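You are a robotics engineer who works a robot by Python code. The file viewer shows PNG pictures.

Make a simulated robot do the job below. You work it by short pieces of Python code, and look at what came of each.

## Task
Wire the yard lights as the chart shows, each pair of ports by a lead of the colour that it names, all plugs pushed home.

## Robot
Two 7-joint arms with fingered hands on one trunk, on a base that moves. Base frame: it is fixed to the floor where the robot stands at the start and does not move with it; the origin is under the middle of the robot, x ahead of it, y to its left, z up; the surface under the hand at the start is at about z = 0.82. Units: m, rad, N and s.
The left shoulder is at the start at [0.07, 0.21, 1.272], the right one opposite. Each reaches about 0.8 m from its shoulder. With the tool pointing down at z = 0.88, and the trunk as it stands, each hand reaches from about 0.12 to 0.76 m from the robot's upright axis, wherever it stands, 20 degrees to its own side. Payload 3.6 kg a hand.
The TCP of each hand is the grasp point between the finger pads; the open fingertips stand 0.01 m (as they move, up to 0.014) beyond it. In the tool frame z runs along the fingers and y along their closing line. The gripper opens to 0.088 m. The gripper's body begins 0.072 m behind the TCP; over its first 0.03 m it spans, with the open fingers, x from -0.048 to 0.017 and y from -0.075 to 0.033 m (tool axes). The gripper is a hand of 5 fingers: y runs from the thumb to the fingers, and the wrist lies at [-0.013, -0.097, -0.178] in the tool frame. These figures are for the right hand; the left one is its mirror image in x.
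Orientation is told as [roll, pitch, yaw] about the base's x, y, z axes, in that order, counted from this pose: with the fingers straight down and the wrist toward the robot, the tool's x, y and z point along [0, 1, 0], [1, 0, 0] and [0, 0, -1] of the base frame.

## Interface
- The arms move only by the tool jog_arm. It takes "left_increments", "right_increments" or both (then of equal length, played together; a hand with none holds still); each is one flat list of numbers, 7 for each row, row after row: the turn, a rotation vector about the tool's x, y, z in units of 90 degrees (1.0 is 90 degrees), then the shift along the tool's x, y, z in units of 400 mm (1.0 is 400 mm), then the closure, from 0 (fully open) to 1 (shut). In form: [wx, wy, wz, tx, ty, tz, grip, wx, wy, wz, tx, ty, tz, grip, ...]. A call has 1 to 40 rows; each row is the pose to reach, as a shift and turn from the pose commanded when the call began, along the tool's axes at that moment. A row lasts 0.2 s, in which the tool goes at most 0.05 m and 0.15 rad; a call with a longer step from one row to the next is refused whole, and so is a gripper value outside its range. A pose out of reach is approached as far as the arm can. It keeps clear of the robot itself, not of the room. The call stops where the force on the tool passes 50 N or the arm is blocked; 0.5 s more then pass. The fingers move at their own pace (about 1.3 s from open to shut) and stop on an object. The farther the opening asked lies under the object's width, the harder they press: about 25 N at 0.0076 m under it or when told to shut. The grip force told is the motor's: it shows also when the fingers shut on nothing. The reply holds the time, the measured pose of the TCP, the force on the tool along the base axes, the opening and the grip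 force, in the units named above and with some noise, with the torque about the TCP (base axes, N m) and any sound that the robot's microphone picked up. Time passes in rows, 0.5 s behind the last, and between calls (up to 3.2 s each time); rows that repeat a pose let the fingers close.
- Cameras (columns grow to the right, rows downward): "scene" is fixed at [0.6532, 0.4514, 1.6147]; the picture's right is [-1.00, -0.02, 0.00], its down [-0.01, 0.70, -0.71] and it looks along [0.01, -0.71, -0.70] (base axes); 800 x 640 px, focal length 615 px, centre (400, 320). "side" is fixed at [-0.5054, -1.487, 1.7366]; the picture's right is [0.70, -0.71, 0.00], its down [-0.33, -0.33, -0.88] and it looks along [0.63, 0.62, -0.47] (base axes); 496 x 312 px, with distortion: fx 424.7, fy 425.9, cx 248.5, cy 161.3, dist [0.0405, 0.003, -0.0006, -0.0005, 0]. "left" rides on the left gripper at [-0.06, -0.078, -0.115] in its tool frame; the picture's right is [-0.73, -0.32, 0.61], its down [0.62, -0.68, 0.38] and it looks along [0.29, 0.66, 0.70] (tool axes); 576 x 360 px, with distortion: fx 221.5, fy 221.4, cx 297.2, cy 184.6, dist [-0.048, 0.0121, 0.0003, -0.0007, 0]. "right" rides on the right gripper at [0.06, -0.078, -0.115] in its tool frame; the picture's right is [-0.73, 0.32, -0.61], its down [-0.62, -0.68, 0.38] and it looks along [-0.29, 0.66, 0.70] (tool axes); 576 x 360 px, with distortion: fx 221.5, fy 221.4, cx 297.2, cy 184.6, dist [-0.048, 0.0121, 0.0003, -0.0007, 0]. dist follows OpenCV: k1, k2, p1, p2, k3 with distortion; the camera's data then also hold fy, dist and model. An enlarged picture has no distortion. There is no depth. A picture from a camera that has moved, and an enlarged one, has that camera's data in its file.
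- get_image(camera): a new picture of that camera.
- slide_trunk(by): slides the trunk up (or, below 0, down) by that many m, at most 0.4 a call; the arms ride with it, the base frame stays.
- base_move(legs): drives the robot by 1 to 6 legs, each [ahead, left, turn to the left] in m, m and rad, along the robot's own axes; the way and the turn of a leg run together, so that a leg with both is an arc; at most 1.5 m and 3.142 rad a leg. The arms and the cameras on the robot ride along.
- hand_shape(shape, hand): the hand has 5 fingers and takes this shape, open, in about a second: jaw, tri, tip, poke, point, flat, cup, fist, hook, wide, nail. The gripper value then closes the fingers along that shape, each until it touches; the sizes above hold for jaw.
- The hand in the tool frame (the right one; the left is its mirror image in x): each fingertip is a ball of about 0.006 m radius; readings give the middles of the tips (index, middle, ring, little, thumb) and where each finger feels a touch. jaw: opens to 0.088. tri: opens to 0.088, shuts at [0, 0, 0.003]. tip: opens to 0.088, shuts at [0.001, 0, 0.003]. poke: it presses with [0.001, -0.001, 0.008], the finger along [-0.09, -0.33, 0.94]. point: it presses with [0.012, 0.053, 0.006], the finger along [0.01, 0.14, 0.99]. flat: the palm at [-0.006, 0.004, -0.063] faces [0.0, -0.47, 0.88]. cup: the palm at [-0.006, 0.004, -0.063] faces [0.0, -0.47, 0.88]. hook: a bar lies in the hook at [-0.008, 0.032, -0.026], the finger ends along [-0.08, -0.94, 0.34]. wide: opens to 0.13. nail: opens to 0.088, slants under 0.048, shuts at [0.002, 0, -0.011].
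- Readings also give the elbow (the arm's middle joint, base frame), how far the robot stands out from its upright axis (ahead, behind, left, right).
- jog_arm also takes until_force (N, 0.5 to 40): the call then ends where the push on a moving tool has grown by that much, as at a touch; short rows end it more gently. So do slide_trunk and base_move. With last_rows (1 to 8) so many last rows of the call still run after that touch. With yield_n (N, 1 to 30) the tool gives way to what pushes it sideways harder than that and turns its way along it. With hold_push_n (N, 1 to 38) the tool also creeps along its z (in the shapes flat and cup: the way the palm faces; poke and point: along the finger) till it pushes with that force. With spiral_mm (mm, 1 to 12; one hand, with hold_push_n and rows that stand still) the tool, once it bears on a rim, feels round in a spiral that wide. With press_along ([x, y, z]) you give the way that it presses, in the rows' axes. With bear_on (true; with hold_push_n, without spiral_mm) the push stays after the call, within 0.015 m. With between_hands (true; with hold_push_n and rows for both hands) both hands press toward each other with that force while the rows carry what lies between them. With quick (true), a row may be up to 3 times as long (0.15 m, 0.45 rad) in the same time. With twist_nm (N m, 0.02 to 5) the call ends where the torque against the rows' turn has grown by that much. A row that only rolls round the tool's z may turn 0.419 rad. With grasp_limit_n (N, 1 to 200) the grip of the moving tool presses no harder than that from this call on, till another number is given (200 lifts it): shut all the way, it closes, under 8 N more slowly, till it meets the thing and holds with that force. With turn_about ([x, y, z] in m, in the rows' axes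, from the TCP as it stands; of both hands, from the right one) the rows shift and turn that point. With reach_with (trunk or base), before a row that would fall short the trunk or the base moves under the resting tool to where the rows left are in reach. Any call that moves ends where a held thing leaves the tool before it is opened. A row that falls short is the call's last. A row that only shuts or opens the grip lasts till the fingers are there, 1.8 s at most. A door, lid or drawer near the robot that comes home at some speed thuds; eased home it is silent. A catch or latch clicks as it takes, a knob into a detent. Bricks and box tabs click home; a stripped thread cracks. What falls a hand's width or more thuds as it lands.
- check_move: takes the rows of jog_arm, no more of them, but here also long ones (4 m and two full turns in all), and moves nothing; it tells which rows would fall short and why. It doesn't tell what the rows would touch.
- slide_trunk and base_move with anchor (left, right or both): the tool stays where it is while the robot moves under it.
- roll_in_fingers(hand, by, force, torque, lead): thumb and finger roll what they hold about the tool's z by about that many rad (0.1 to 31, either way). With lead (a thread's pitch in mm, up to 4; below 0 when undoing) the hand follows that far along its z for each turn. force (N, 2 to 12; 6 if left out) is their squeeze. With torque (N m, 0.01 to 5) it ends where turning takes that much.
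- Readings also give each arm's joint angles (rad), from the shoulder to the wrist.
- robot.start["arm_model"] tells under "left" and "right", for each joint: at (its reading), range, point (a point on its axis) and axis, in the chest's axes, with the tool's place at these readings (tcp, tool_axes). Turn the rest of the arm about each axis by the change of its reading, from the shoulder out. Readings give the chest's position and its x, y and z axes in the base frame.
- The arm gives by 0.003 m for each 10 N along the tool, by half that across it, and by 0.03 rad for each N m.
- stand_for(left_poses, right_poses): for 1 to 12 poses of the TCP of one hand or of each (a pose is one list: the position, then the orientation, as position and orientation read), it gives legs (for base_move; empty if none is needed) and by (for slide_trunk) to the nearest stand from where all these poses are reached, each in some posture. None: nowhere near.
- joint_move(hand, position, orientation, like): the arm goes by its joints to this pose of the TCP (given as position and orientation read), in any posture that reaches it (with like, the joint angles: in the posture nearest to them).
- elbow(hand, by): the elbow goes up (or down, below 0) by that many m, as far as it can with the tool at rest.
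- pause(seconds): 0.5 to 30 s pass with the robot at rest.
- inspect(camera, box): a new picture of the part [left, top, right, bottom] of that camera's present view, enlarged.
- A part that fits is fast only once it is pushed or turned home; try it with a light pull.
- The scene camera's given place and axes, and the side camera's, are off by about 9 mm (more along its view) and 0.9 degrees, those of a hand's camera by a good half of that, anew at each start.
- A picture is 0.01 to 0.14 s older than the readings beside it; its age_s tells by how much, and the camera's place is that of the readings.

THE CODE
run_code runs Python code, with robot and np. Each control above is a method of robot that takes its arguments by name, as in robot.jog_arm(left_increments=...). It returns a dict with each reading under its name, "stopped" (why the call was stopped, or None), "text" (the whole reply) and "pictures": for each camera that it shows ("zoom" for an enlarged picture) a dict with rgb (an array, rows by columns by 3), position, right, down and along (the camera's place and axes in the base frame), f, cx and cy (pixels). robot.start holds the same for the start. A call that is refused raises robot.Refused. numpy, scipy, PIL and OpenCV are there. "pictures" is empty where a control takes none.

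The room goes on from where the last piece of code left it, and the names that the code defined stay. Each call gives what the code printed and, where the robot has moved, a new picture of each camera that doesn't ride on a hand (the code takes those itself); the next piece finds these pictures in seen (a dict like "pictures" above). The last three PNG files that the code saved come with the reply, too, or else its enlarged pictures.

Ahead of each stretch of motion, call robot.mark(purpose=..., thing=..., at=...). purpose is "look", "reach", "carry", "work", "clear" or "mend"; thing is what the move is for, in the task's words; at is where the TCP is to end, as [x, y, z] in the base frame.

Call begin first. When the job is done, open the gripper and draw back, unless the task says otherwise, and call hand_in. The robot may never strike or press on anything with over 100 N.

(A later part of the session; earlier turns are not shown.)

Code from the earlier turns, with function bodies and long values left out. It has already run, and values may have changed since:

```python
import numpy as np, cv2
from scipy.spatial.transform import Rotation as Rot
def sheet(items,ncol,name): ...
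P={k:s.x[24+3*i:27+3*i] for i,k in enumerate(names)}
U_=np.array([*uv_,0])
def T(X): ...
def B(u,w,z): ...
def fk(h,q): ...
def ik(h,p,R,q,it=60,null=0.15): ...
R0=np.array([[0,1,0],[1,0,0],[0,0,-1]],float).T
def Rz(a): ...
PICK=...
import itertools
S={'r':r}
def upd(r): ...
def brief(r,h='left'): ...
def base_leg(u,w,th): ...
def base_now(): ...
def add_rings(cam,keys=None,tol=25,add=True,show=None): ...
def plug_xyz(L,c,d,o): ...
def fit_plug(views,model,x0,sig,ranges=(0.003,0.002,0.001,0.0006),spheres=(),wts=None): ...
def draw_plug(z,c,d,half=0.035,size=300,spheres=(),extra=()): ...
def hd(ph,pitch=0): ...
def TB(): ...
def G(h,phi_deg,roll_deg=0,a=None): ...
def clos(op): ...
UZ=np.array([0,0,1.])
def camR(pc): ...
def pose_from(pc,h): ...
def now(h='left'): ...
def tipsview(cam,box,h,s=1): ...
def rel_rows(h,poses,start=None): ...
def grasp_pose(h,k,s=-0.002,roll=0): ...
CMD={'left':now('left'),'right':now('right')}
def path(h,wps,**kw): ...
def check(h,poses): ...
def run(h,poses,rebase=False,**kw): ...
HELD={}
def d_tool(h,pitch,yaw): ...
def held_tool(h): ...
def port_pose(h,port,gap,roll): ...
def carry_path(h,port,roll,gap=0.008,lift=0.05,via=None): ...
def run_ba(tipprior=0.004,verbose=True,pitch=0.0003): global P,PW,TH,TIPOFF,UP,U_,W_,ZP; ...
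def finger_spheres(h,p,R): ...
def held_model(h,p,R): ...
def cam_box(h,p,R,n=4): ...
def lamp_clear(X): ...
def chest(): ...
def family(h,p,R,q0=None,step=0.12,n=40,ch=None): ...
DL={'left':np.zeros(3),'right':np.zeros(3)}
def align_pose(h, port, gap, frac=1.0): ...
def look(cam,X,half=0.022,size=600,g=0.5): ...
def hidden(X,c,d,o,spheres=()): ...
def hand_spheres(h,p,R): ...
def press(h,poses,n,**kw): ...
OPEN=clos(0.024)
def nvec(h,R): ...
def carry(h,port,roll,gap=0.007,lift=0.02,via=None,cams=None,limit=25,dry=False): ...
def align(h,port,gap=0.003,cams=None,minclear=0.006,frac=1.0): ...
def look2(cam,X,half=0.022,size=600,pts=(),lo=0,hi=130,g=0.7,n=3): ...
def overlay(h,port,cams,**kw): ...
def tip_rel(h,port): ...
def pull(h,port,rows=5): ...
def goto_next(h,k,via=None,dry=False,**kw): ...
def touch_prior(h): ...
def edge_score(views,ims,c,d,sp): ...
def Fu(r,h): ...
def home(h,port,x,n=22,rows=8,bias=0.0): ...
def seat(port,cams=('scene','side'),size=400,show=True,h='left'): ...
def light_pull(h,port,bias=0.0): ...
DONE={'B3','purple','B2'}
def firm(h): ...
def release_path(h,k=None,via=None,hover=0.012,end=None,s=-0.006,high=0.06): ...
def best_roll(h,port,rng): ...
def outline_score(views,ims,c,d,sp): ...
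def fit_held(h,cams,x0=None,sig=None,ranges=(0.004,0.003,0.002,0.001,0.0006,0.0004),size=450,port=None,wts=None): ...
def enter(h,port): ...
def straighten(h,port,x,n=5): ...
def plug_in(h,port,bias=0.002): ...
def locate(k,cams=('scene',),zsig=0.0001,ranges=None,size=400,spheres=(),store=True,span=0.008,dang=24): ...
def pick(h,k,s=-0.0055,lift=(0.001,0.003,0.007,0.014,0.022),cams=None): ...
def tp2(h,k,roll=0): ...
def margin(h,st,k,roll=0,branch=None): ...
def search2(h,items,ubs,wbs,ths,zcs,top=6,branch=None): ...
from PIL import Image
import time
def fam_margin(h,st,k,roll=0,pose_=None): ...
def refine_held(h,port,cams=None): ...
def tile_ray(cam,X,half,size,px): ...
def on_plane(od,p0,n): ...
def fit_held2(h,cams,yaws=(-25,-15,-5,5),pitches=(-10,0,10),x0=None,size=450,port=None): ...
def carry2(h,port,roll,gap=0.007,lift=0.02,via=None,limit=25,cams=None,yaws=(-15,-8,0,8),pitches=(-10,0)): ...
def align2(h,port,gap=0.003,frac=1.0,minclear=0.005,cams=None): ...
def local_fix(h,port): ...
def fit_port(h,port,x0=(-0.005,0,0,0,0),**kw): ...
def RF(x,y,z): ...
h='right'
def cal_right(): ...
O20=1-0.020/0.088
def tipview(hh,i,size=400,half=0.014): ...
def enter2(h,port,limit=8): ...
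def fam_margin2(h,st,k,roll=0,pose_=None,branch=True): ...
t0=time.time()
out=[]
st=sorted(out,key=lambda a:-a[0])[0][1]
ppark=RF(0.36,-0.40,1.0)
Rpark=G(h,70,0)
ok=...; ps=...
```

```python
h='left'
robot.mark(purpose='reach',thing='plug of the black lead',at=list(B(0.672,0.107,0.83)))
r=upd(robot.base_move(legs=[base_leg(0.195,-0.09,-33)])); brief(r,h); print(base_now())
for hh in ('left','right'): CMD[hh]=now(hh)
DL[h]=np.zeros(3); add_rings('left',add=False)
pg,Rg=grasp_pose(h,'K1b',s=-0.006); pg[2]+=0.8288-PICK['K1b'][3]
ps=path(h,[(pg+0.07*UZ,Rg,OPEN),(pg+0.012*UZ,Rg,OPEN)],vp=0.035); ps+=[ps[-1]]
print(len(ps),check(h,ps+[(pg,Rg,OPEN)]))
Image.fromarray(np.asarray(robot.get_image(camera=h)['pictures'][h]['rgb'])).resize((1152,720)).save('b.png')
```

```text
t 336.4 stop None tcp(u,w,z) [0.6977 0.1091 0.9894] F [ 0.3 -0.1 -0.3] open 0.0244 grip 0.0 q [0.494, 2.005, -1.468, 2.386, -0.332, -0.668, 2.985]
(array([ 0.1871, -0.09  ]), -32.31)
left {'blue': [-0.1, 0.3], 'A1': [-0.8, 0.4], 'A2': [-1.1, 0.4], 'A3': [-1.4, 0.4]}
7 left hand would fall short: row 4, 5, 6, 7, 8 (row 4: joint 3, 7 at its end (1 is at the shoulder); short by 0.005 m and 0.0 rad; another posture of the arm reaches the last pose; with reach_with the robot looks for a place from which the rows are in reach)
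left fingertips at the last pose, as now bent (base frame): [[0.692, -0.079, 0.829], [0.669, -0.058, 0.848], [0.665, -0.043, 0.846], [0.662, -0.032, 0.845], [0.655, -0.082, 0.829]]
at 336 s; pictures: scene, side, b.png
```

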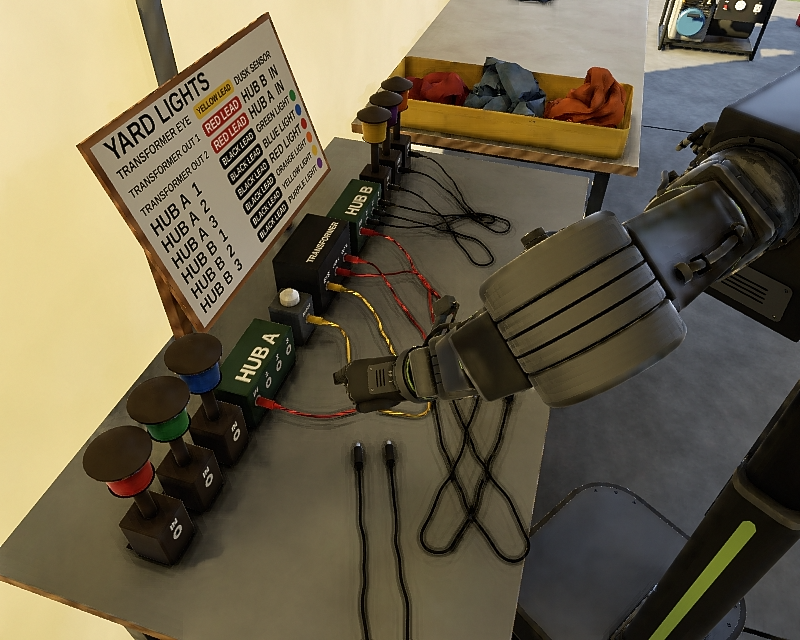

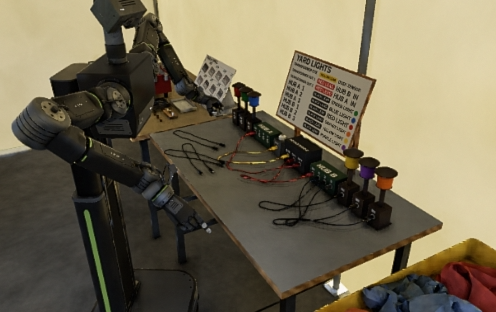

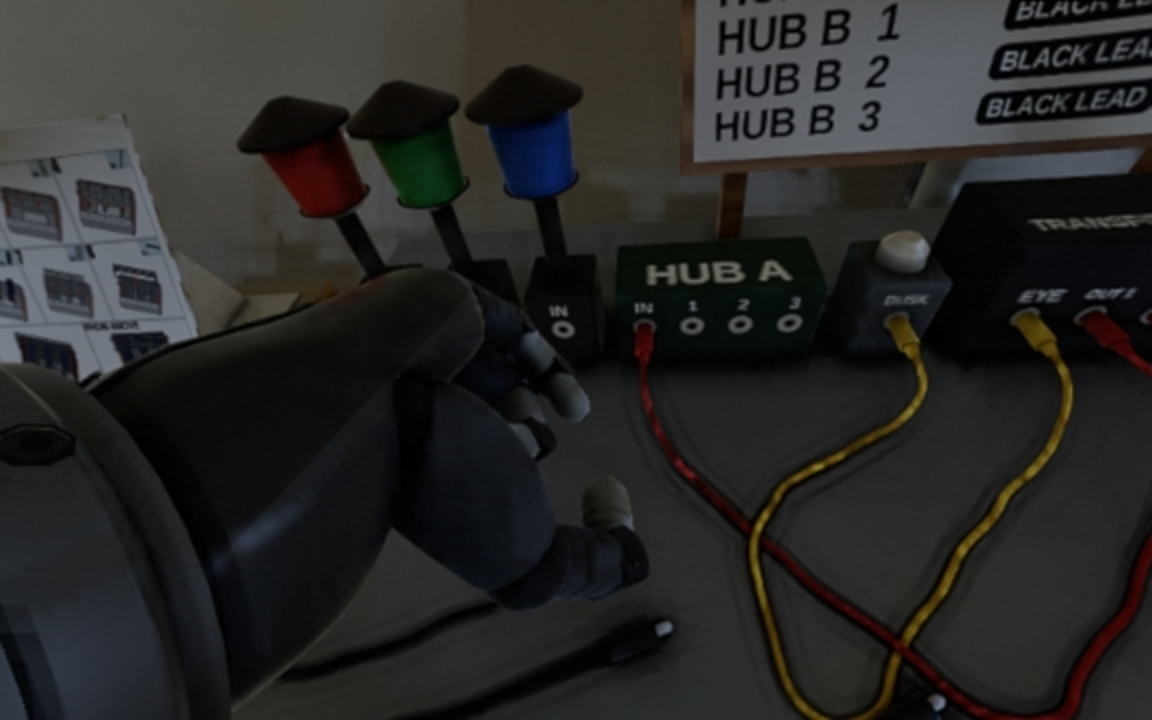

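```python
ph_=pg+0.07*UZ
q0=np.array(S['r'][h+'_joint angles']); c_,C_=chest(); qs=family(h,ph_,Rg,q0=q0,n=30)
for q,mg,el in qs[::2]:
    tr=np.array([T(c_+C_@fk(h,q0+(q-q0)*s)[0]) for s in np.linspace(0,1,11)])
    print(q.round(2),round(mg,2),'elbow',T(c_+C_@el).round(2),'u',tr[:,0].min().round(3),tr[:,0].max().round(3),'w',tr[:,1].min().round(3),tr[:,1].max().round(3),'min z',tr[:,2].min().round(3))
for via in ([(B(0.73,0.11,0.95),G(h,-75,0,33))],[(B(0.75,0.12,0.93),G(h,-80,0,25))],[(B(0.70,0.11,0.93),G(h,-85,0,20))]):
    ps=path(h,via+[(pg+0.05*UZ,Rg,OPEN),(pg+0.012*UZ,Rg,OPEN)],vp=0.035); print(len(ps),check(h,ps+[(pg,Rg,OPEN)])[:100])
```

```text
[-1.1   0.77  0.42  2.2   0.03 -0.56  1.85] 0.05 elbow [0.33 0.33 1.16] u 0.653 0.697 w -0.081 0.109 min z 0.888
[-0.99  0.6   0.47  2.2   0.25 -0.59  1.48] 0.16 elbow [0.3  0.31 1.12] u 0.655 0.697 w -0.103 0.109 min z 0.888
[-0.88  0.41  0.53  2.2   0.44 -0.67  1.12] 0.28 elbow [0.27 0.27 1.08] u 0.664 0.697 w -0.125 0.109 min z 0.888
[-0.73  0.2   0.63  2.2   0.57 -0.79  0.77] 0.32 elbow [0.25 0.21 1.04] u 0.672 0.718 w -0.148 0.109 min z 0.888
[-0.55 -0.01  0.77  2.2   0.64 -0.96  0.46] 0.32 elbow [0.25 0.14 1.  ] u 0.672 0.75 w -0.167 0.109 min z 0.888
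[-0.33 -0.2   0.96  2.2   0.64 -1.14  0.18] 0.2 elbow [0.27 0.06 0.98] u 0.672 0.793 w -0.173 0.109 min z 0.888
[-0.08 -0.34  1.19  2.2   0.59 -1.31 -0.07] 0.07 elbow [ 0.31 -0.01  0.98] u 0.672 0.835 w -0.172 0.109 min z 0.888
[-0.95  0.52  0.49  2.2  -2.81  0.61 -1.81] 0.05 elbow [0.29 0.3  1.1 ] u 0.638 0.697 w -0.161 0.109 min z 0.888
[-0.82  0.32  0.57  2.2  -2.64  0.71 -2.17] 0.22 elbow [0.26 0.25 1.06] u 0.644 0.697 w -0.184 0.109 min z 0.888
[-0.66  0.11  0.68  2.2  -2.53  0.86 -2.5 ] 0.32 elbow [0.25 0.19 1.02] u 0.65 0.716 w -0.208 0.109 min z 0.888
[-0.47 -0.1   0.84  2.2  -2.49  1.04 -2.8 ] 0.21 elbow [0.26 0.11 0.99] u 0.657 0.742 w -0.224 0.109 min z 0.888
7 left hand would fall short: row 5, 6, 7, 8 (row 5: joint 3, 7 at its end (1 is at the shoulder); sho
7 left hand would fall short: row 6, 7, 8 (row 6: joint 3, 7 at its end (1 is at the shoulder); short 
7 left hand would fall short: row 6, 7, 8 (row 6: joint 3, 7 at its end (1 is at the shoulder); short
at 336 s; pictures: scene, side
```

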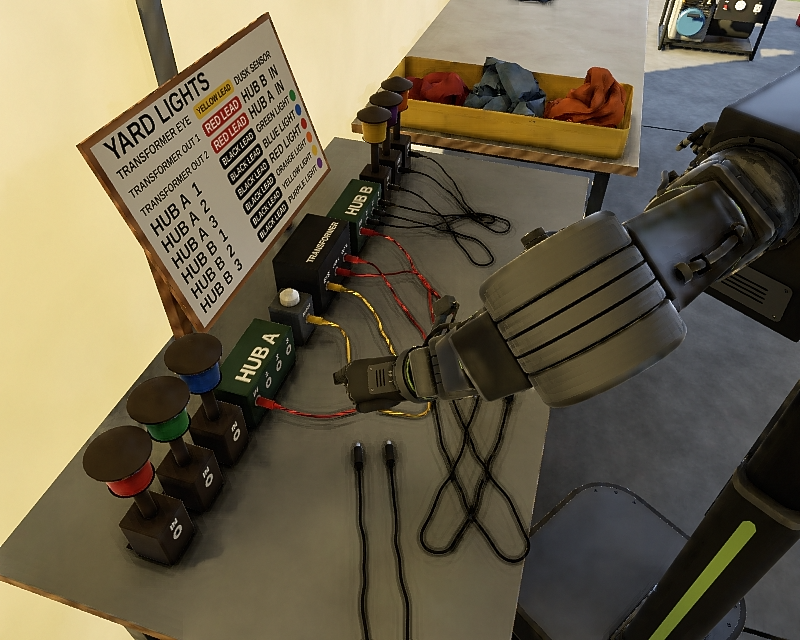

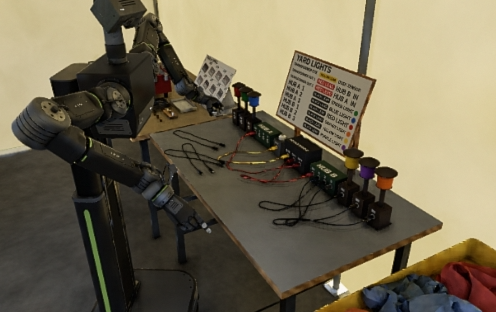

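```python
def fam_from(h,p,R,q0,step=0.1,n=60):
    c,C=chest(); pc=C.T@(p-c); Rc=C.T@R; q,err,mg,el=ik(h,pc,Rc,q0,it=30,null=0); fam=[(q,mg,el)]
    for sg in (1,-1):
        qq=q.copy(); prev=None
        for i in range(n):
            pp,RR,axs,pts=fk(h,qq); J=np.vstack([np.cross(axs,pp-pts).T,0.3*axs.T]); v=np.linalg.svd(J)[2][-1]
            v=v*sg*np.sign(v[2]) if prev is None else v*np.sign(v@prev); prev=v
            qq,err,mg,el=ik(h,pc,Rc,qq+v*step*2,it=6,null=0)
            if err>1e-3 or mg<=0.0: break
            fam.append((qq,mg,el)) if sg>0 else fam.insert(0,(qq,mg,el))
    return fam
pn,Rn=now(h)
for du in (0,0.04,0.08):
    print('du',du); f=fam_from(h,pn+du*U_,Rn,q0)
    for q,mg,el in f[::4]+f[-1:]: print('  ',q.round(2),round(mg,2),'elbow',T(c_+C_@el).round(2))
```

```text
du 0
   [ 2.14  2.5  -2.37  2.38  0.59 -0.87  1.34] 0.07 elbow [0.32 0.32 1.13]
   [ 1.73  2.22 -2.26  2.38  0.34 -0.68  1.87] 0.13 elbow [0.36 0.36 1.23]
   [ 1.27  2.06 -2.01  2.38  0.05 -0.62  2.37] 0.13 elbow [0.41 0.36 1.3 ]
   [ 0.76  2.   -1.65  2.38 -0.21 -0.64  2.78] 0.13 elbow [0.46 0.34 1.35]
   [ 0.49  2.   -1.46  2.38 -0.31 -0.67  2.97] 0.03 elbow [0.48 0.32 1.37]
du 0.04
   [ 2.42  2.54 -2.41  2.27  0.66 -1.02  1.14] 0.03 elbow [0.35 0.29 1.08]
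   [ 2.    2.21 -2.34  2.27  0.53 -0.75  1.63] 0.22 elbow [0.38 0.35 1.19]
   [ 1.52  2.02 -2.09  2.27  0.29 -0.62  2.11] 0.25 elbow [0.42 0.35 1.27]
   [ 0.99  1.94 -1.73  2.27  0.05 -0.58  2.51] 0.25 elbow [0.46 0.34 1.32]
   [ 0.45  1.95 -1.33  2.27 -0.18 -0.59  2.89] 0.11 elbow [0.5  0.32 1.36]
   [ 0.32  1.97 -1.23  2.27 -0.23 -0.6   2.98] 0.02 elbow [0.5  0.31 1.37]
du 0.08
   [ 2.58  2.49 -2.46  2.14  0.67 -1.05  1.09] 0.08 elbow [0.38 0.28 1.07]
   [ 2.14  2.14 -2.41  2.14  0.61 -0.76  1.57] 0.16 elbow [0.41 0.34 1.18]
   [ 1.63  1.94 -2.13  2.14  0.43 -0.6   2.  ] 0.37 elbow [0.45 0.35 1.25]
   [ 1.08  1.87 -1.72  2.14  0.23 -0.54  2.35] 0.37 elbow [0.48 0.34 1.3 ]
   [ 0.53  1.88 -1.3   2.14  0.02 -0.52  2.68] 0.32 elbow [0.5  0.32 1.34]
   [ 0.14  1.94 -1.01  2.14 -0.16 -0.53  2.98] 0.02 elbow [0.53 0.3  1.36]
at 336 s; pictures: none, as the robot has not moved
```

```python
for k in ('K1b','K1a'):
    pg,Rg=grasp_pose(h,k,s=-0.006); print(k); c_,C_=chest()
    for seed in ([1.3,1.8,-2.1,2.1,0.1,-0.5,2.4],[0.3,1.5,-1.3,2.0,-0.3,-0.5,2.9]):
        q,err,mg,el=ik(h,C_.T@(pg-c_),C_.T@Rg,seed,it=60,null=0.05); print(' seed',q.round(2),round(err,4))
        if err<1e-3:
            f=fam_from(h,pg,Rg,q,n=30)
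            for q,mg,el in f[::5]+f[-1:]: print('    ',q.round(2),round(mg,2),'elbow',T(c_+C_@el).round(2))
    ps=path(h,[(pg+0.07*UZ,Rg,OPEN),(pg+0.012*UZ,Rg,OPEN)],vp=0.035); print(check(h,ps+[(pg,Rg,OPEN)])[:100])
```

```text
K1b
 seed [-0.32  1.47 -0.94  1.96 -0.7  -0.85  3.  ] 0.0545
 seed [-0.83  1.35 -0.34  1.96 -0.68 -0.76  3.  ] 0.0084
left hand would fall short: row 4, 5, 6, 7 (row 4: joint 3, 7 at its end (1 is at the shoulder); sho
K1a
 seed [-0.33  1.47 -0.85  1.84 -0.67 -0.71  3.  ] 0.061
 seed [-0.89  1.15 -0.02  1.84 -0.49 -0.51  2.69] 0.0
     [-0.83  1.31 -0.2   1.84 -0.6  -0.6   2.96] 0.05 elbow [0.49 0.32 1.2 ]
     [-0.86  0.94  0.13  1.84 -0.24 -0.43  2.22] 0.29 elbow [0.4  0.33 1.14]
     [-0.77  0.64  0.31  1.84  0.25 -0.43  1.44] 0.38 elbow [0.34 0.29 1.08]
     [-0.58  0.28  0.56  1.84  0.62 -0.62  0.67] 0.57 elbow [0.3  0.21 1.02]
     [-0.22 -0.11  0.97  1.84  0.66 -0.97  0.04] 0.29 elbow [0.32 0.07 0.97]
     [ 0.3  -0.29  1.51  1.84  0.48 -1.28 -0.47] 0.11 elbow [ 0.41 -0.05  0.99]
     [ 0.62 -0.25  1.85  1.84  0.32 -1.41 -0.78] 0.0 elbow [ 0.48 -0.08  1.02]
left hand would fall short: row 5, 6, 7 (row 5: joint 3, 7 at its end (1 is at the shoulder); short
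at 336 s; pictures: scene, side
```

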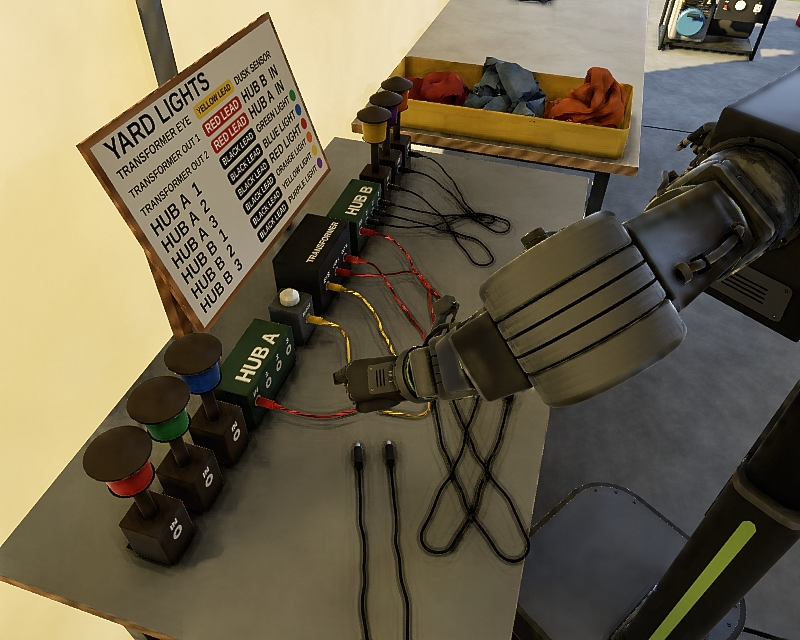

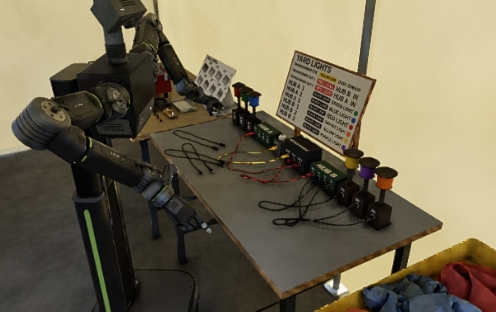

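```python
pg,Rg=grasp_pose(h,'K1a',s=-0.006); pg[2]+=0.8288-PICK['K1a'][3]; ph_=pg+0.075*UZ
q,err,mg,el=ik(h,C_.T@(ph_-c_),C_.T@Rg,[-0.9,1.0,0.1,2.0,-0.2,-0.5,2.2],it=40,null=0); f=fam_from(h,ph_,Rg,q,n=10)
for q,mg,el in f[::2]:
    FK=[fk(h,q0+(q-q0)*s) for s in np.linspace(0,1,15)]; tr=np.array([T(c_+C_@a[0]) for a in FK])
    cz=min(cam_box(h,c_+C_@a[0],C_@a[1])[:,2].min() for a in FK)
    print(q.round(2),round(mg,2),'u',tr[:,0].min().round(3),tr[:,0].max().round(3),'w',tr[:,1].min().round(3),tr[:,1].max().round(3),'min z',tr[:,2].min().round(3),'cam z',round(cz,3))
print(Rot.from_matrix(now(h)[1]@R0.T).as_euler('xyz').round(3),S['r']['left_orientation'],R0)
```

```text
[-0.53  0.19  0.73  2.08  0.64 -0.93  0.62] 0.43 u 0.697 0.778 w -0.139 0.125 min z 0.893 cam z 1.021
[-0.69  0.37  0.63  2.08  0.6  -0.79  0.88] 0.43 u 0.697 0.752 w -0.121 0.125 min z 0.893 cam z 1.021
[-0.82  0.55  0.55  2.08  0.51 -0.67  1.16] 0.33 u 0.697 0.735 w -0.102 0.125 min z 0.893 cam z 1.021
[-0.93  0.71  0.5   2.08  0.37 -0.59  1.46] 0.22 u 0.689 0.724 w -0.083 0.125 min z 0.893 cam z 1.021
[-1.04  0.86  0.47  2.08  0.2  -0.54  1.77] 0.11 u 0.686 0.718 w -0.065 0.125 min z 0.893 cam z 1.021
[-1.15  0.99  0.47  2.08  0.01 -0.52  2.08] 0.0 u 0.685 0.717 w -0.048 0.125 min z 0.893 cam z 1.021
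[-0.573  0.002  0.116] [-0.575, 0.003, 0.119] [[ 0.  1.  0.]
 [ 1.  0.  0.]
 [ 0.  0. -1.]]
at 336 s; pictures: none, as the robot has not moved
```

```python
robot.mark(purpose='reach',thing='plug of the black lead',at=list(ph_))
try:
    r=upd(robot.joint_move(hand=h,position=[float(v) for v in ph_],orientation=[float(v) for v in Rot.from_matrix(Rg@R0.T).as_euler('xyz')],like=[-0.99,0.79,0.48,2.08,0.28,-0.56,1.62])); brief(r,h)
    CMD[h]=now(h); print(T(CMD[h][0]-ph_).round(4))
    pg,Rg=grasp_pose(h,'K1a',s=-0.006); pg[2]+=0.8288-PICK['K1a'][3]
    ps=path(h,[(pg+0.04*UZ,Rg,O20),(pg+0.013*UZ,Rg,O20)],vp=0.025); ps+=[ps[-1]]
    c=check(h,ps+[(pg,Rg,O20)]); print(c[:150])
    if c=='every row is in reach' and not r['stopped']:
        r=run(h,ps); pn,Rn=now(h); print(r[h+'_fingertips'])
        t=locate('K1a',(h,),size=450,spheres=finger_spheres(h,pn,Rn),dang=12,span=0.004)+locate('K1b',(h,),size=450,spheres=finger_spheres(h,pn,Rn),dang=0,span=0.004,store=False)
        sheet(t,2,'a.png'); print('plug in tool',(Rn.T@(B(*PICK['K1a'][:2],0.8275)-pn)).round(4))
except robot.Refused as e: print('refused',e)
```

```text
t 339.4 stop None tcp(u,w,z) [0.7161 0.1265 0.8935] F [-0.   0.5 -0.3] open 0.0244 grip 0.0 q [-0.974, 0.756, 0.494, 2.077, 0.323, -0.552, 1.552]
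[-0.0007  0.0003  0.0004]
every row is in reach
t 341.2 stop None tcp(u,w,z) [0.7161 0.1248 0.8303] F [-0.5  0.3 -0.6] open 0.0192 grip 0.1 q [-0.81, 0.672, 0.33, 1.89, 0.227, -0.452, 1.508]
   left joints allow a turn about the tool's z of: [5.585, -2.269]
   now [0.7151 0.1245 0.8322] now-cmd mm [-1.4 -0.9  1. ] deg [ 0.17 -0.17  0.22]
[[-0.002, 0.0156, -0.0099], [0.0067, -0.0034, -0.0401], [0.0207, -0.0048, -0.0472], [0.031, -0.0063, -0.052], [-0.0016, -0.0163, -0.0112]]
K1a ('left',) [0.7168 0.1251 0.8275] -66.8 score 1.8
K1b ('left',) [0.6724 0.1069 0.8275] -67.6 score 2.05
plug in tool [0.0025 0.0017 0.004 ]
at 341 s; pictures: scene, side, a.png
```

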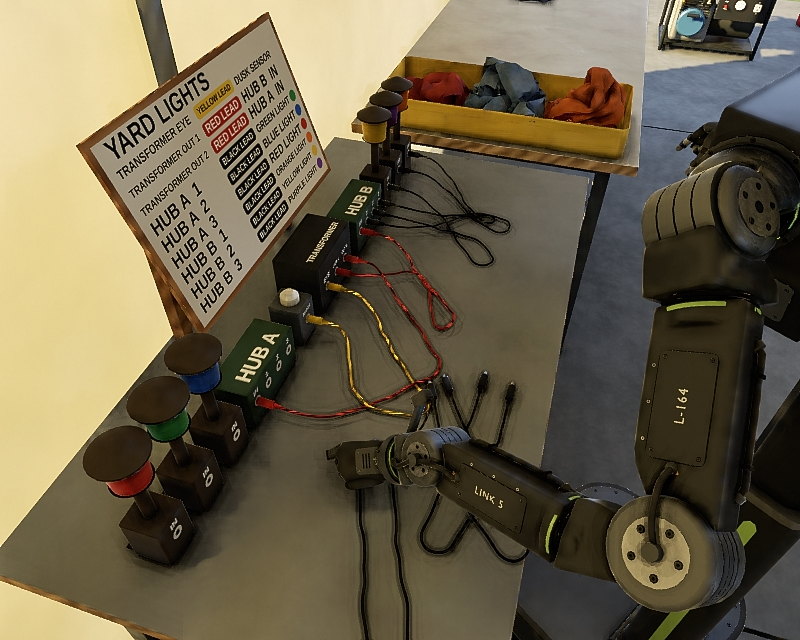

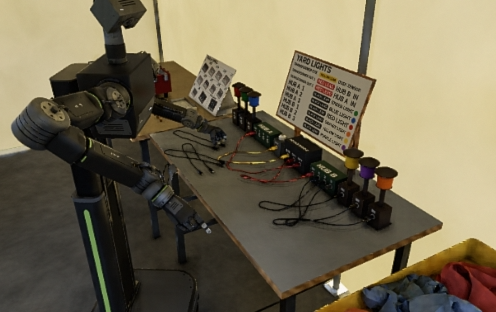

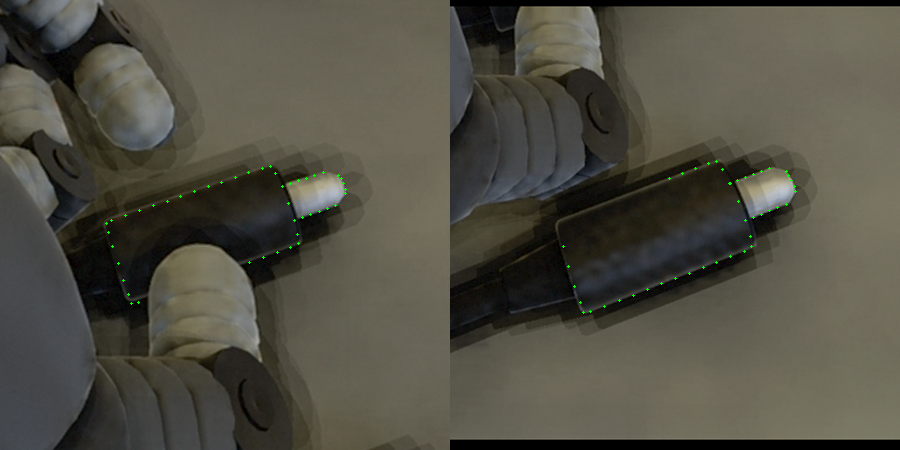

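```python
t=pick(h,'K1a',s=-0.0055)
if t:
    sheet(t,2,'a.png'); firm(h)
    ro=best_roll(h,'green',[-17,-18,-19,-20,-21,-22,-23])
    for via in (None,[(B(0.75,0.19,0.87),G(h,-35,-8))]): carry(h,'green',ro,via=via,dry=True,gap=0.008)
```

```text
t 343.4 stop stopped in row 8 (left hand): the force on the tool changed by as much as was asked; the commanded pose now lies on the row's line, as far along as the tool got tcp(u,w,z) [0.7182 0.1243 0.817 ] F [-0.1 -0.   0.6] open 0.0201 grip 0.1 q [-0.771, 0.663, 0.298, 1.833, 0.22, -0.422, 1.494]
   left_touch: [-, [0.01, 0.0003, -0.0215], -, -, -] | left joints allow a turn about the tool's z of: [5.585, -2.269] | stopped in row 8 (left hand): the force on the tool changed by as much as was asked; the commanded pose now lies on the row's line, as far along as the tool got
   now [0.7177 0.1256 0.8173] now-cmd mm [-0.6 -0.2  3.1] deg [ 0.18 -0.06  0.22]
touch height -0.9
t 345.0 stop None tcp(u,w,z) [0.719  0.1263 0.8163] F [-0.4  0.2  1.2] open 0.0074 grip 3.8 q [-0.77, 0.665, 0.297, 1.827, 0.222, -0.419, 1.494]
   left_mean force: [0.25, -0.08, 2.15] | left_touch: [[-0.0028, 0.003, -0.0099], -, -, -, [-0.0025, -0.0095, -0.0101]] | right_mean force: [-0.11, -0.18, 0.16] | left joints allow a turn about the tool's z of: [5.585, -2.269]
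   now [0.7194 0.1258 0.8172] now-cmd mm [1.7 0.3 1.1] deg [-0.05 -0.   -0.  ]
t 346.6 stop None tcp(u,w,z) [0.7194 0.1266 0.8367] F [-0.1  1.4  0.7] open 0.0061 grip 3.0 q [-0.817, 0.684, 0.346, 1.902, 0.25, -0.464, 1.499]
   left_touch: [[-0.0038, 0.0041, -0.01], -, -, -, [-0.0027, -0.0087, -0.011]] | left joints allow a turn about the tool's z of: [5.585, -2.269]
   now [0.7184 0.1262 0.837 ] now-cmd mm [ 0.8  0.7 -1.1] deg [-0.16 -0.09  0.02]
touch prior [-2.3  1.1 -6.5]
held s,y,n mm [ 3.5 -2.3  1.4] pitch,yaw [2.5 2.8] tip [0.7267 0.1045 0.8467] dir [ 0.441 -0.896 -0.043]
{-17: 6.0, -18: 7.0, -19: 8.0, -20: 6.0, -21: 4.0, -22: 2.0, -23: 1.0}
15 every row is in reach lamp clearance 7
15 every row is in reach lamp clearance 7
at 347 s; pictures: scene, side, a.png
```

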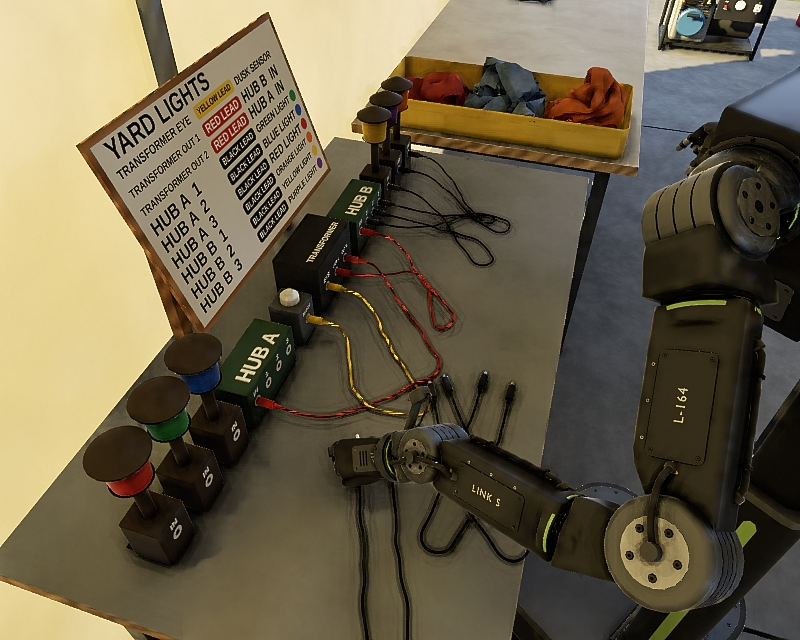

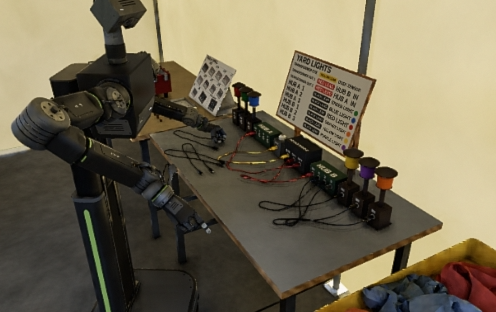

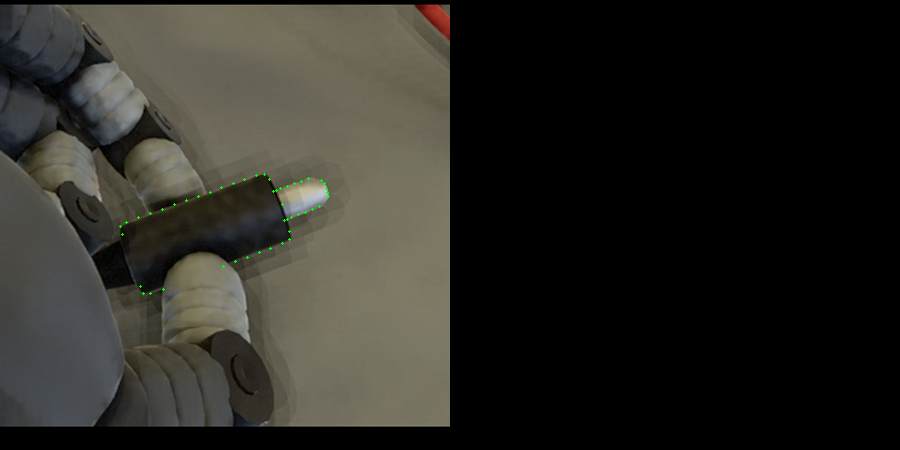

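```python
HELD[h][3]=np.radians(-3); HELD[h][4]=np.radians(-1)
ro=best_roll(h,'green',[-17,-18,-19,-20,-21])
CAML=('left','scene','side')
t=carry2(h,'green',ro,gap=0.007,lift=0.015,via=None,limit=18,cams=CAML,yaws=(-10,-2,6),pitches=(-10,0))
if t: sheet(t+[cv2.resize(x,(450,450)) for x in overlay(h,'green',CAML,size=500)],3,'a.png')
```

```text
{-17: 10.0, -18: 11.0, -19: 12.0, -20: 10.0, -21: 8.0}
15 every row is in reach lamp clearance 11
t 349.7 stop None tcp(u,w,z) [0.8599 0.248  0.8517] F [ 0.2 -0.4  0.5] open 0.005 grip 7.8 q [-0.112, 0.658, 0.454, 1.407, 0.22, -1.253, 2.011]
   left_touch: [[-0.0026, 0.0044, -0.0098], -, -, -, [-0.0019, -0.0095, -0.0107]] | left joints allow a turn about the tool's z of: [2.793, -1.571]
   now [0.8583 0.2477 0.8537] now-cmd mm [-0.4 -0.2 -1. ] deg [-0.17  0.44  0.07]
[-0.0027, 0.0066, -0.0099] [-0.0016, -0.0127, -0.0116]
rings {'red': 48, 'green': 48} DL mm [1.3 0.5 0.9] res 0.34
[(4.57, -2.0, -2.0), (4.57, -3.0, -2.0), (4.57, -3.0, -2.0), (4.56, -3.0, -2.0), (4.52, -3.0, -2.0)]
held [ 3.4 -2.7  1.9] [-2.1 -1.7] tip [-6.7  0.1 -0.6] dir [ 1.    -0.015 -0.019]
at 350 s; pictures: scene, side, a.png
```

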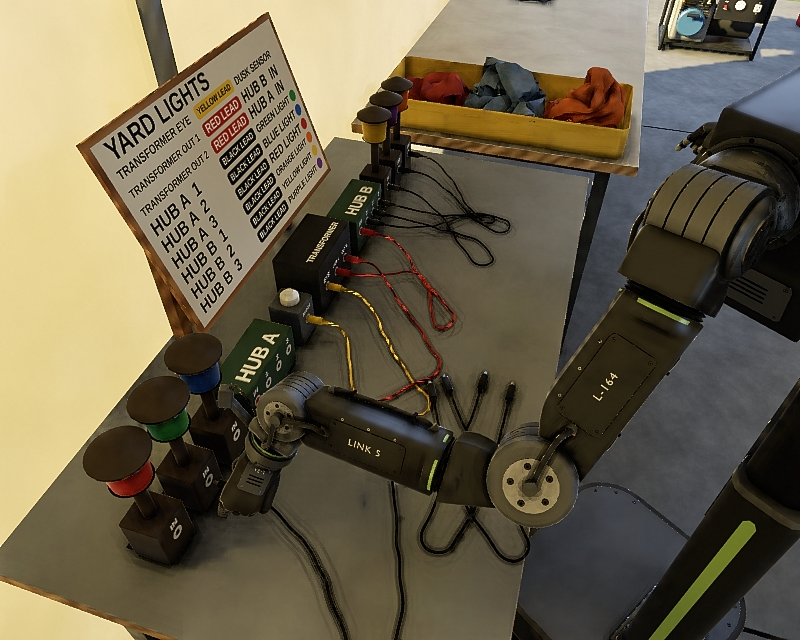

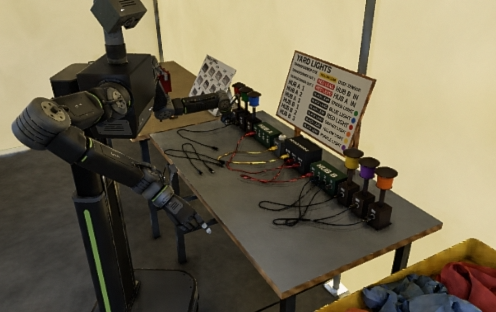

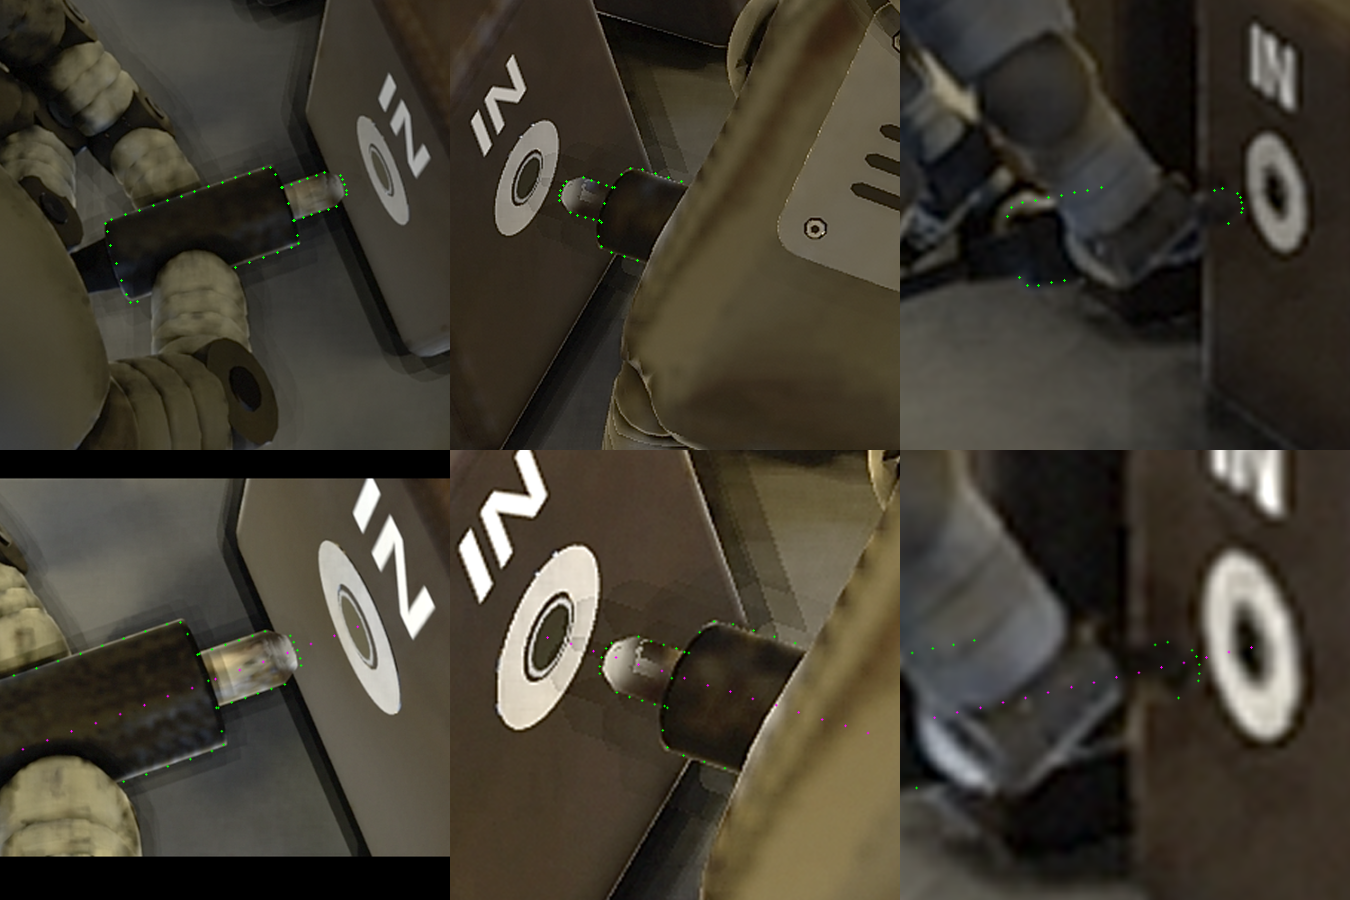

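```python
def plug_in2(h,port,bias=0.002,n=21):
    x,tiles=enter2(h,port,limit=25); S['x']=x
    if x[0]<-0.0077 or np.hypot(x[1],x[2])>0.0012: print('NOT ENTERED?'); sheet(tiles,2,'a.png'); return False
    if np.hypot(x[3],x[4])>0.12: x,tiles=straighten(h,port,x); S['x']=x
    ok,t2=home(h,port,x,n=n,bias=bias); sheet([cv2.resize(t,(400,400)) for t in tiles]+t2,4,'a.png'); print('OK' if ok else 'FAIL')
    if ok: DONE.add(port)
    return ok
plug_in2(h,'green')
```

```text
t 351.5 stop stopped in row 7 (left hand): the force on the tool changed by as much as was asked; the commanded pose now lies on the row's line, as far along as the tool got tcp(u,w,z) [0.8691 0.2476 0.8513] F [ 0.2  1.1 -0.6] open 0.0044 grip 19.0 q [-0.072, 0.668, 0.436, 1.363, 0.216, -1.243, 2.002]
   left_touch: [[-0.0023, 0.0039, -0.0105], -, -, -, [-0.0019, -0.0089, -0.0117]] | left joints allow a turn about the tool's z of: [2.618, -1.396] | stopped in row 7 (left hand): the force on the tool changed by as much as was asked; the commanded pose now lies on the row's line, as far along as the tool got
   now [0.8693 0.2479 0.8539] now-cmd mm [-5.   0.3 -2.1] deg [-0.19  0.41  0.26]
rings {'red': 48, 'green': 22} DL mm [-0.   0.3  0.3] res 0.08
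scan -7.3 gap,w,z mm [-7.27  0.12 -0.17] yaw,pitch [-2.   1.4] body centre rel mm [-20.8   0.8  -0.7]
t 353.6 stop None tcp(u,w,z) [0.8813 0.2469 0.8538] F [-15.1   3.6  -1.9] open 0.0043 grip 25.0 q [-0.014, 0.677, 0.41, 1.304, 0.208, -1.237, 1.995]
   left_mean force: [-9.75, 6.97, -1.66] | left_touch: [[-0.0024, 0.0053, -0.0101], -, -, -, [-0.0001, -0.0082, -0.0121]] | right_mean force: [-0.12, 0.33, 0.05] | left joints allow a turn about the tool's z of: [2.443, -1.222] | heard: snap
   now [0.8788 0.2465 0.8551] now-cmd mm [9.6 1.2 0. ] deg [-0.17  0.04  0.31]
rings {'red': 48, 'green': 16} DL mm [ 0.1 -0.1  0.5] res 0.12
scan -0.4 gap,w,z mm [-0.42  0.06  0.2 ] yaw,pitch [-0.9  4.4] body centre rel mm [-13.9   0.3  -0.9]
t 354.4 stop None tcp(u,w,z) [0.8765 0.2457 0.854 ] F [-1.4  2.4  1.1] open 0.0047 grip 24.8 q [-0.033, 0.672, 0.421, 1.325, 0.209, -1.237, 1.995]
   left_touch: [[-0.0035, 0.0035, -0.0101], -, -, -, [-0.0019, -0.0071, -0.0114]] | left joints allow a turn about the tool's z of: [2.618, -1.396]
   now [0.8764 0.2472 0.8541] now-cmd mm [ 4.7 -0.4 -0.5] deg [ 0.07 -0.03 -0.2 ]
t 355.5 stop None tcp(u,w,z) [0.8754 0.2475 0.854 ] F [-0.6  0.1 -1.1] open 0.0049 grip 11.5 q [-0.038, 0.672, 0.426, 1.33, 0.211, -1.239, 1.991]
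   left_touch: [[-0.0048, 0.004, -0.0097], -, -, -, [-0.0033, -0.0087, -0.0113]] | left joints allow a turn about the tool's z of: [2.618, -1.396]
   now [0.8746 0.2476 0.8544] now-cmd mm [-0.2  0.4  0.3] deg [ 0.04  0.01 -0.14]
rings {'red': 48, 'green': 18} DL mm [ 1.4 -0.4  0.5] res 0.06
scan -0.4 gap,w,z mm [-0.42  0.02  0.16] yaw,pitch [-1.9  6.2] body centre rel mm [-13.8   0.5  -1.3]
OK
at 356 s; pictures: scene, side, a.png
```

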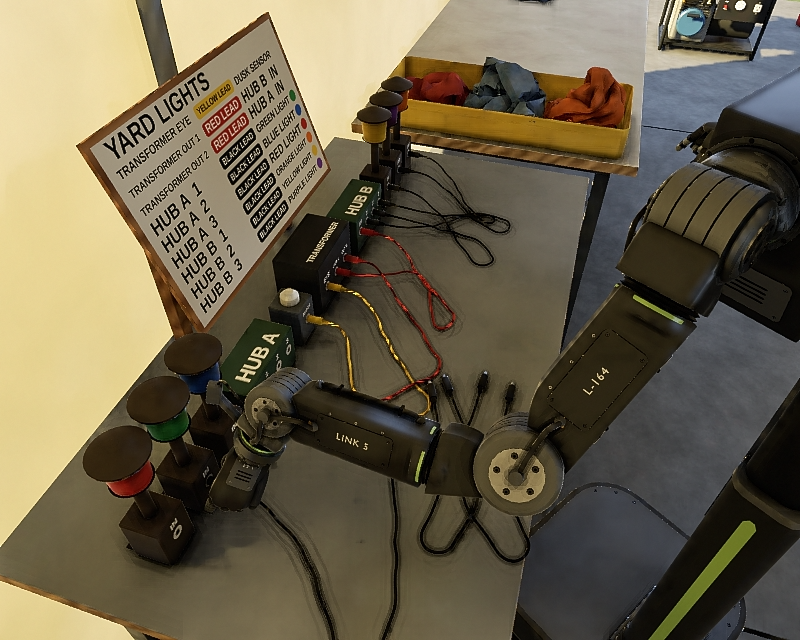

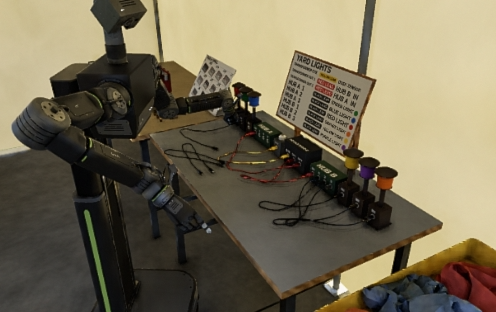

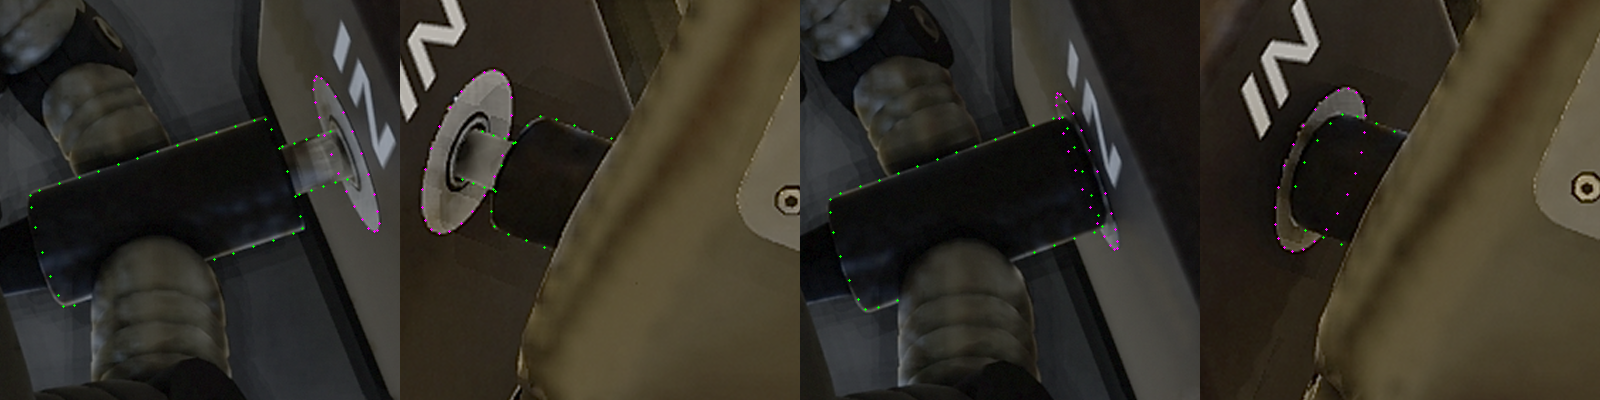

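```python
sheet(locate('K1b',('side',),dang=24,span=0.008,size=450)+[look2('side',B(0.66,0.15,0.8275),half=0.12,size=450,hi=150)],2,'a.png')
V=[[(B(0.75,0.20,0.93),G(h,-30,-8),OPEN)],[(B(0.75,0.20,0.93),G(h,-40,0),OPEN)],[]]
for via in V: goto_next(h,'K1b',via=via,dry=True)
```

```text
K1b ('side',) [0.6719 0.1067 0.8275] -64.9 score 1.76
18 every row is in reach lamp clearance [14. 13. 13. 24. 54.] 13
18 every row is in reach lamp clearance [14. 13. 13. 24. 55.] 13
18 every row is in reach lamp clearance [14. 13. 13. 24. 53.] 13
at 356 s; pictures: scene, side, a.png
```

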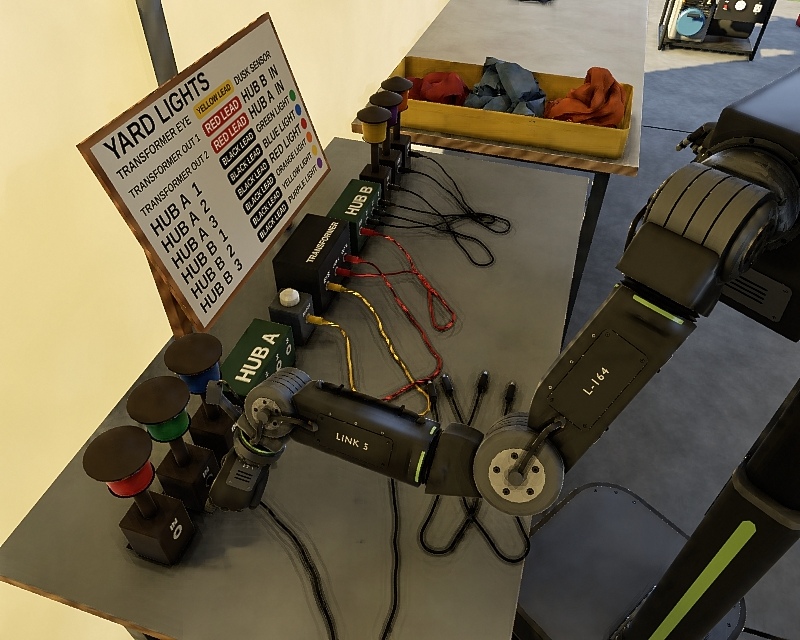

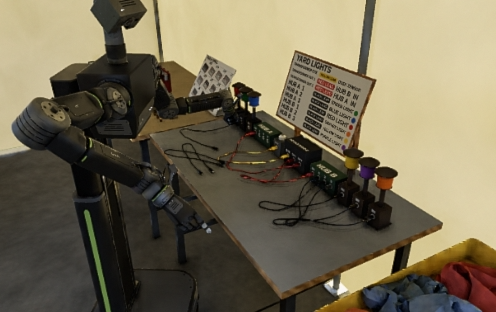

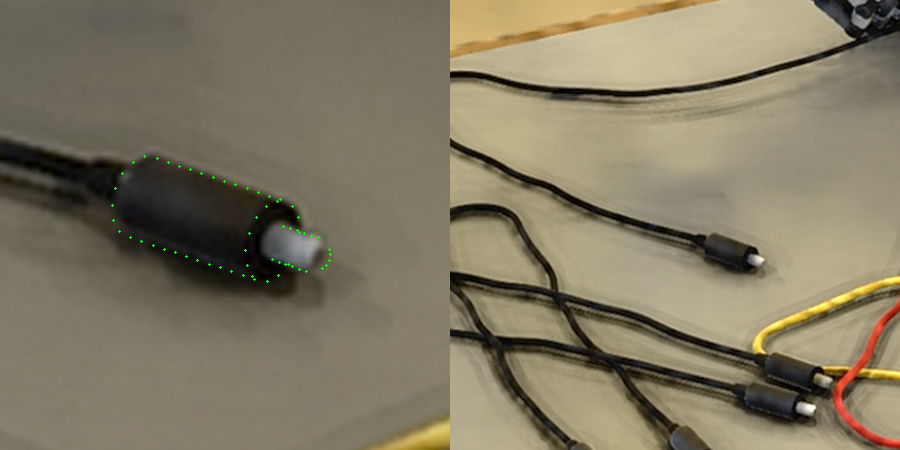

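```python
t=goto_next(h,'K1b',via=V[0])
if t:
    DL[h]=np.zeros(3); t+=[cv2.resize(x,(450,450)) for x in seat('green')]; sheet(t,3,'a.png')
```

```text
18 every row is in reach lamp clearance [14. 13. 13. 24. 54.] 13
t 359.5 stop None tcp(u,w,z) [0.674  0.1055 0.8278] F [-0.1  0.7 -0.2] open 0.0241 grip 0.1 q [-0.841, 0.468, 0.351, 2.012, 0.145, -0.503, 1.415]
   left joints allow a turn about the tool's z of: [5.411, -0.873]
   now [0.673  0.1052 0.83  ] now-cmd mm [ 0.8 -2.  -0.2] deg [ 0.22 -0.56 -0.27]
K1b ('left',) [0.674  0.1069 0.8275] -67.7 score 1.75
green gap,w,z mm [-0.25 -0.07  0.06] yaw,pitch [0.1 0.2]
at 360 s; pictures: scene, side, a.png
```

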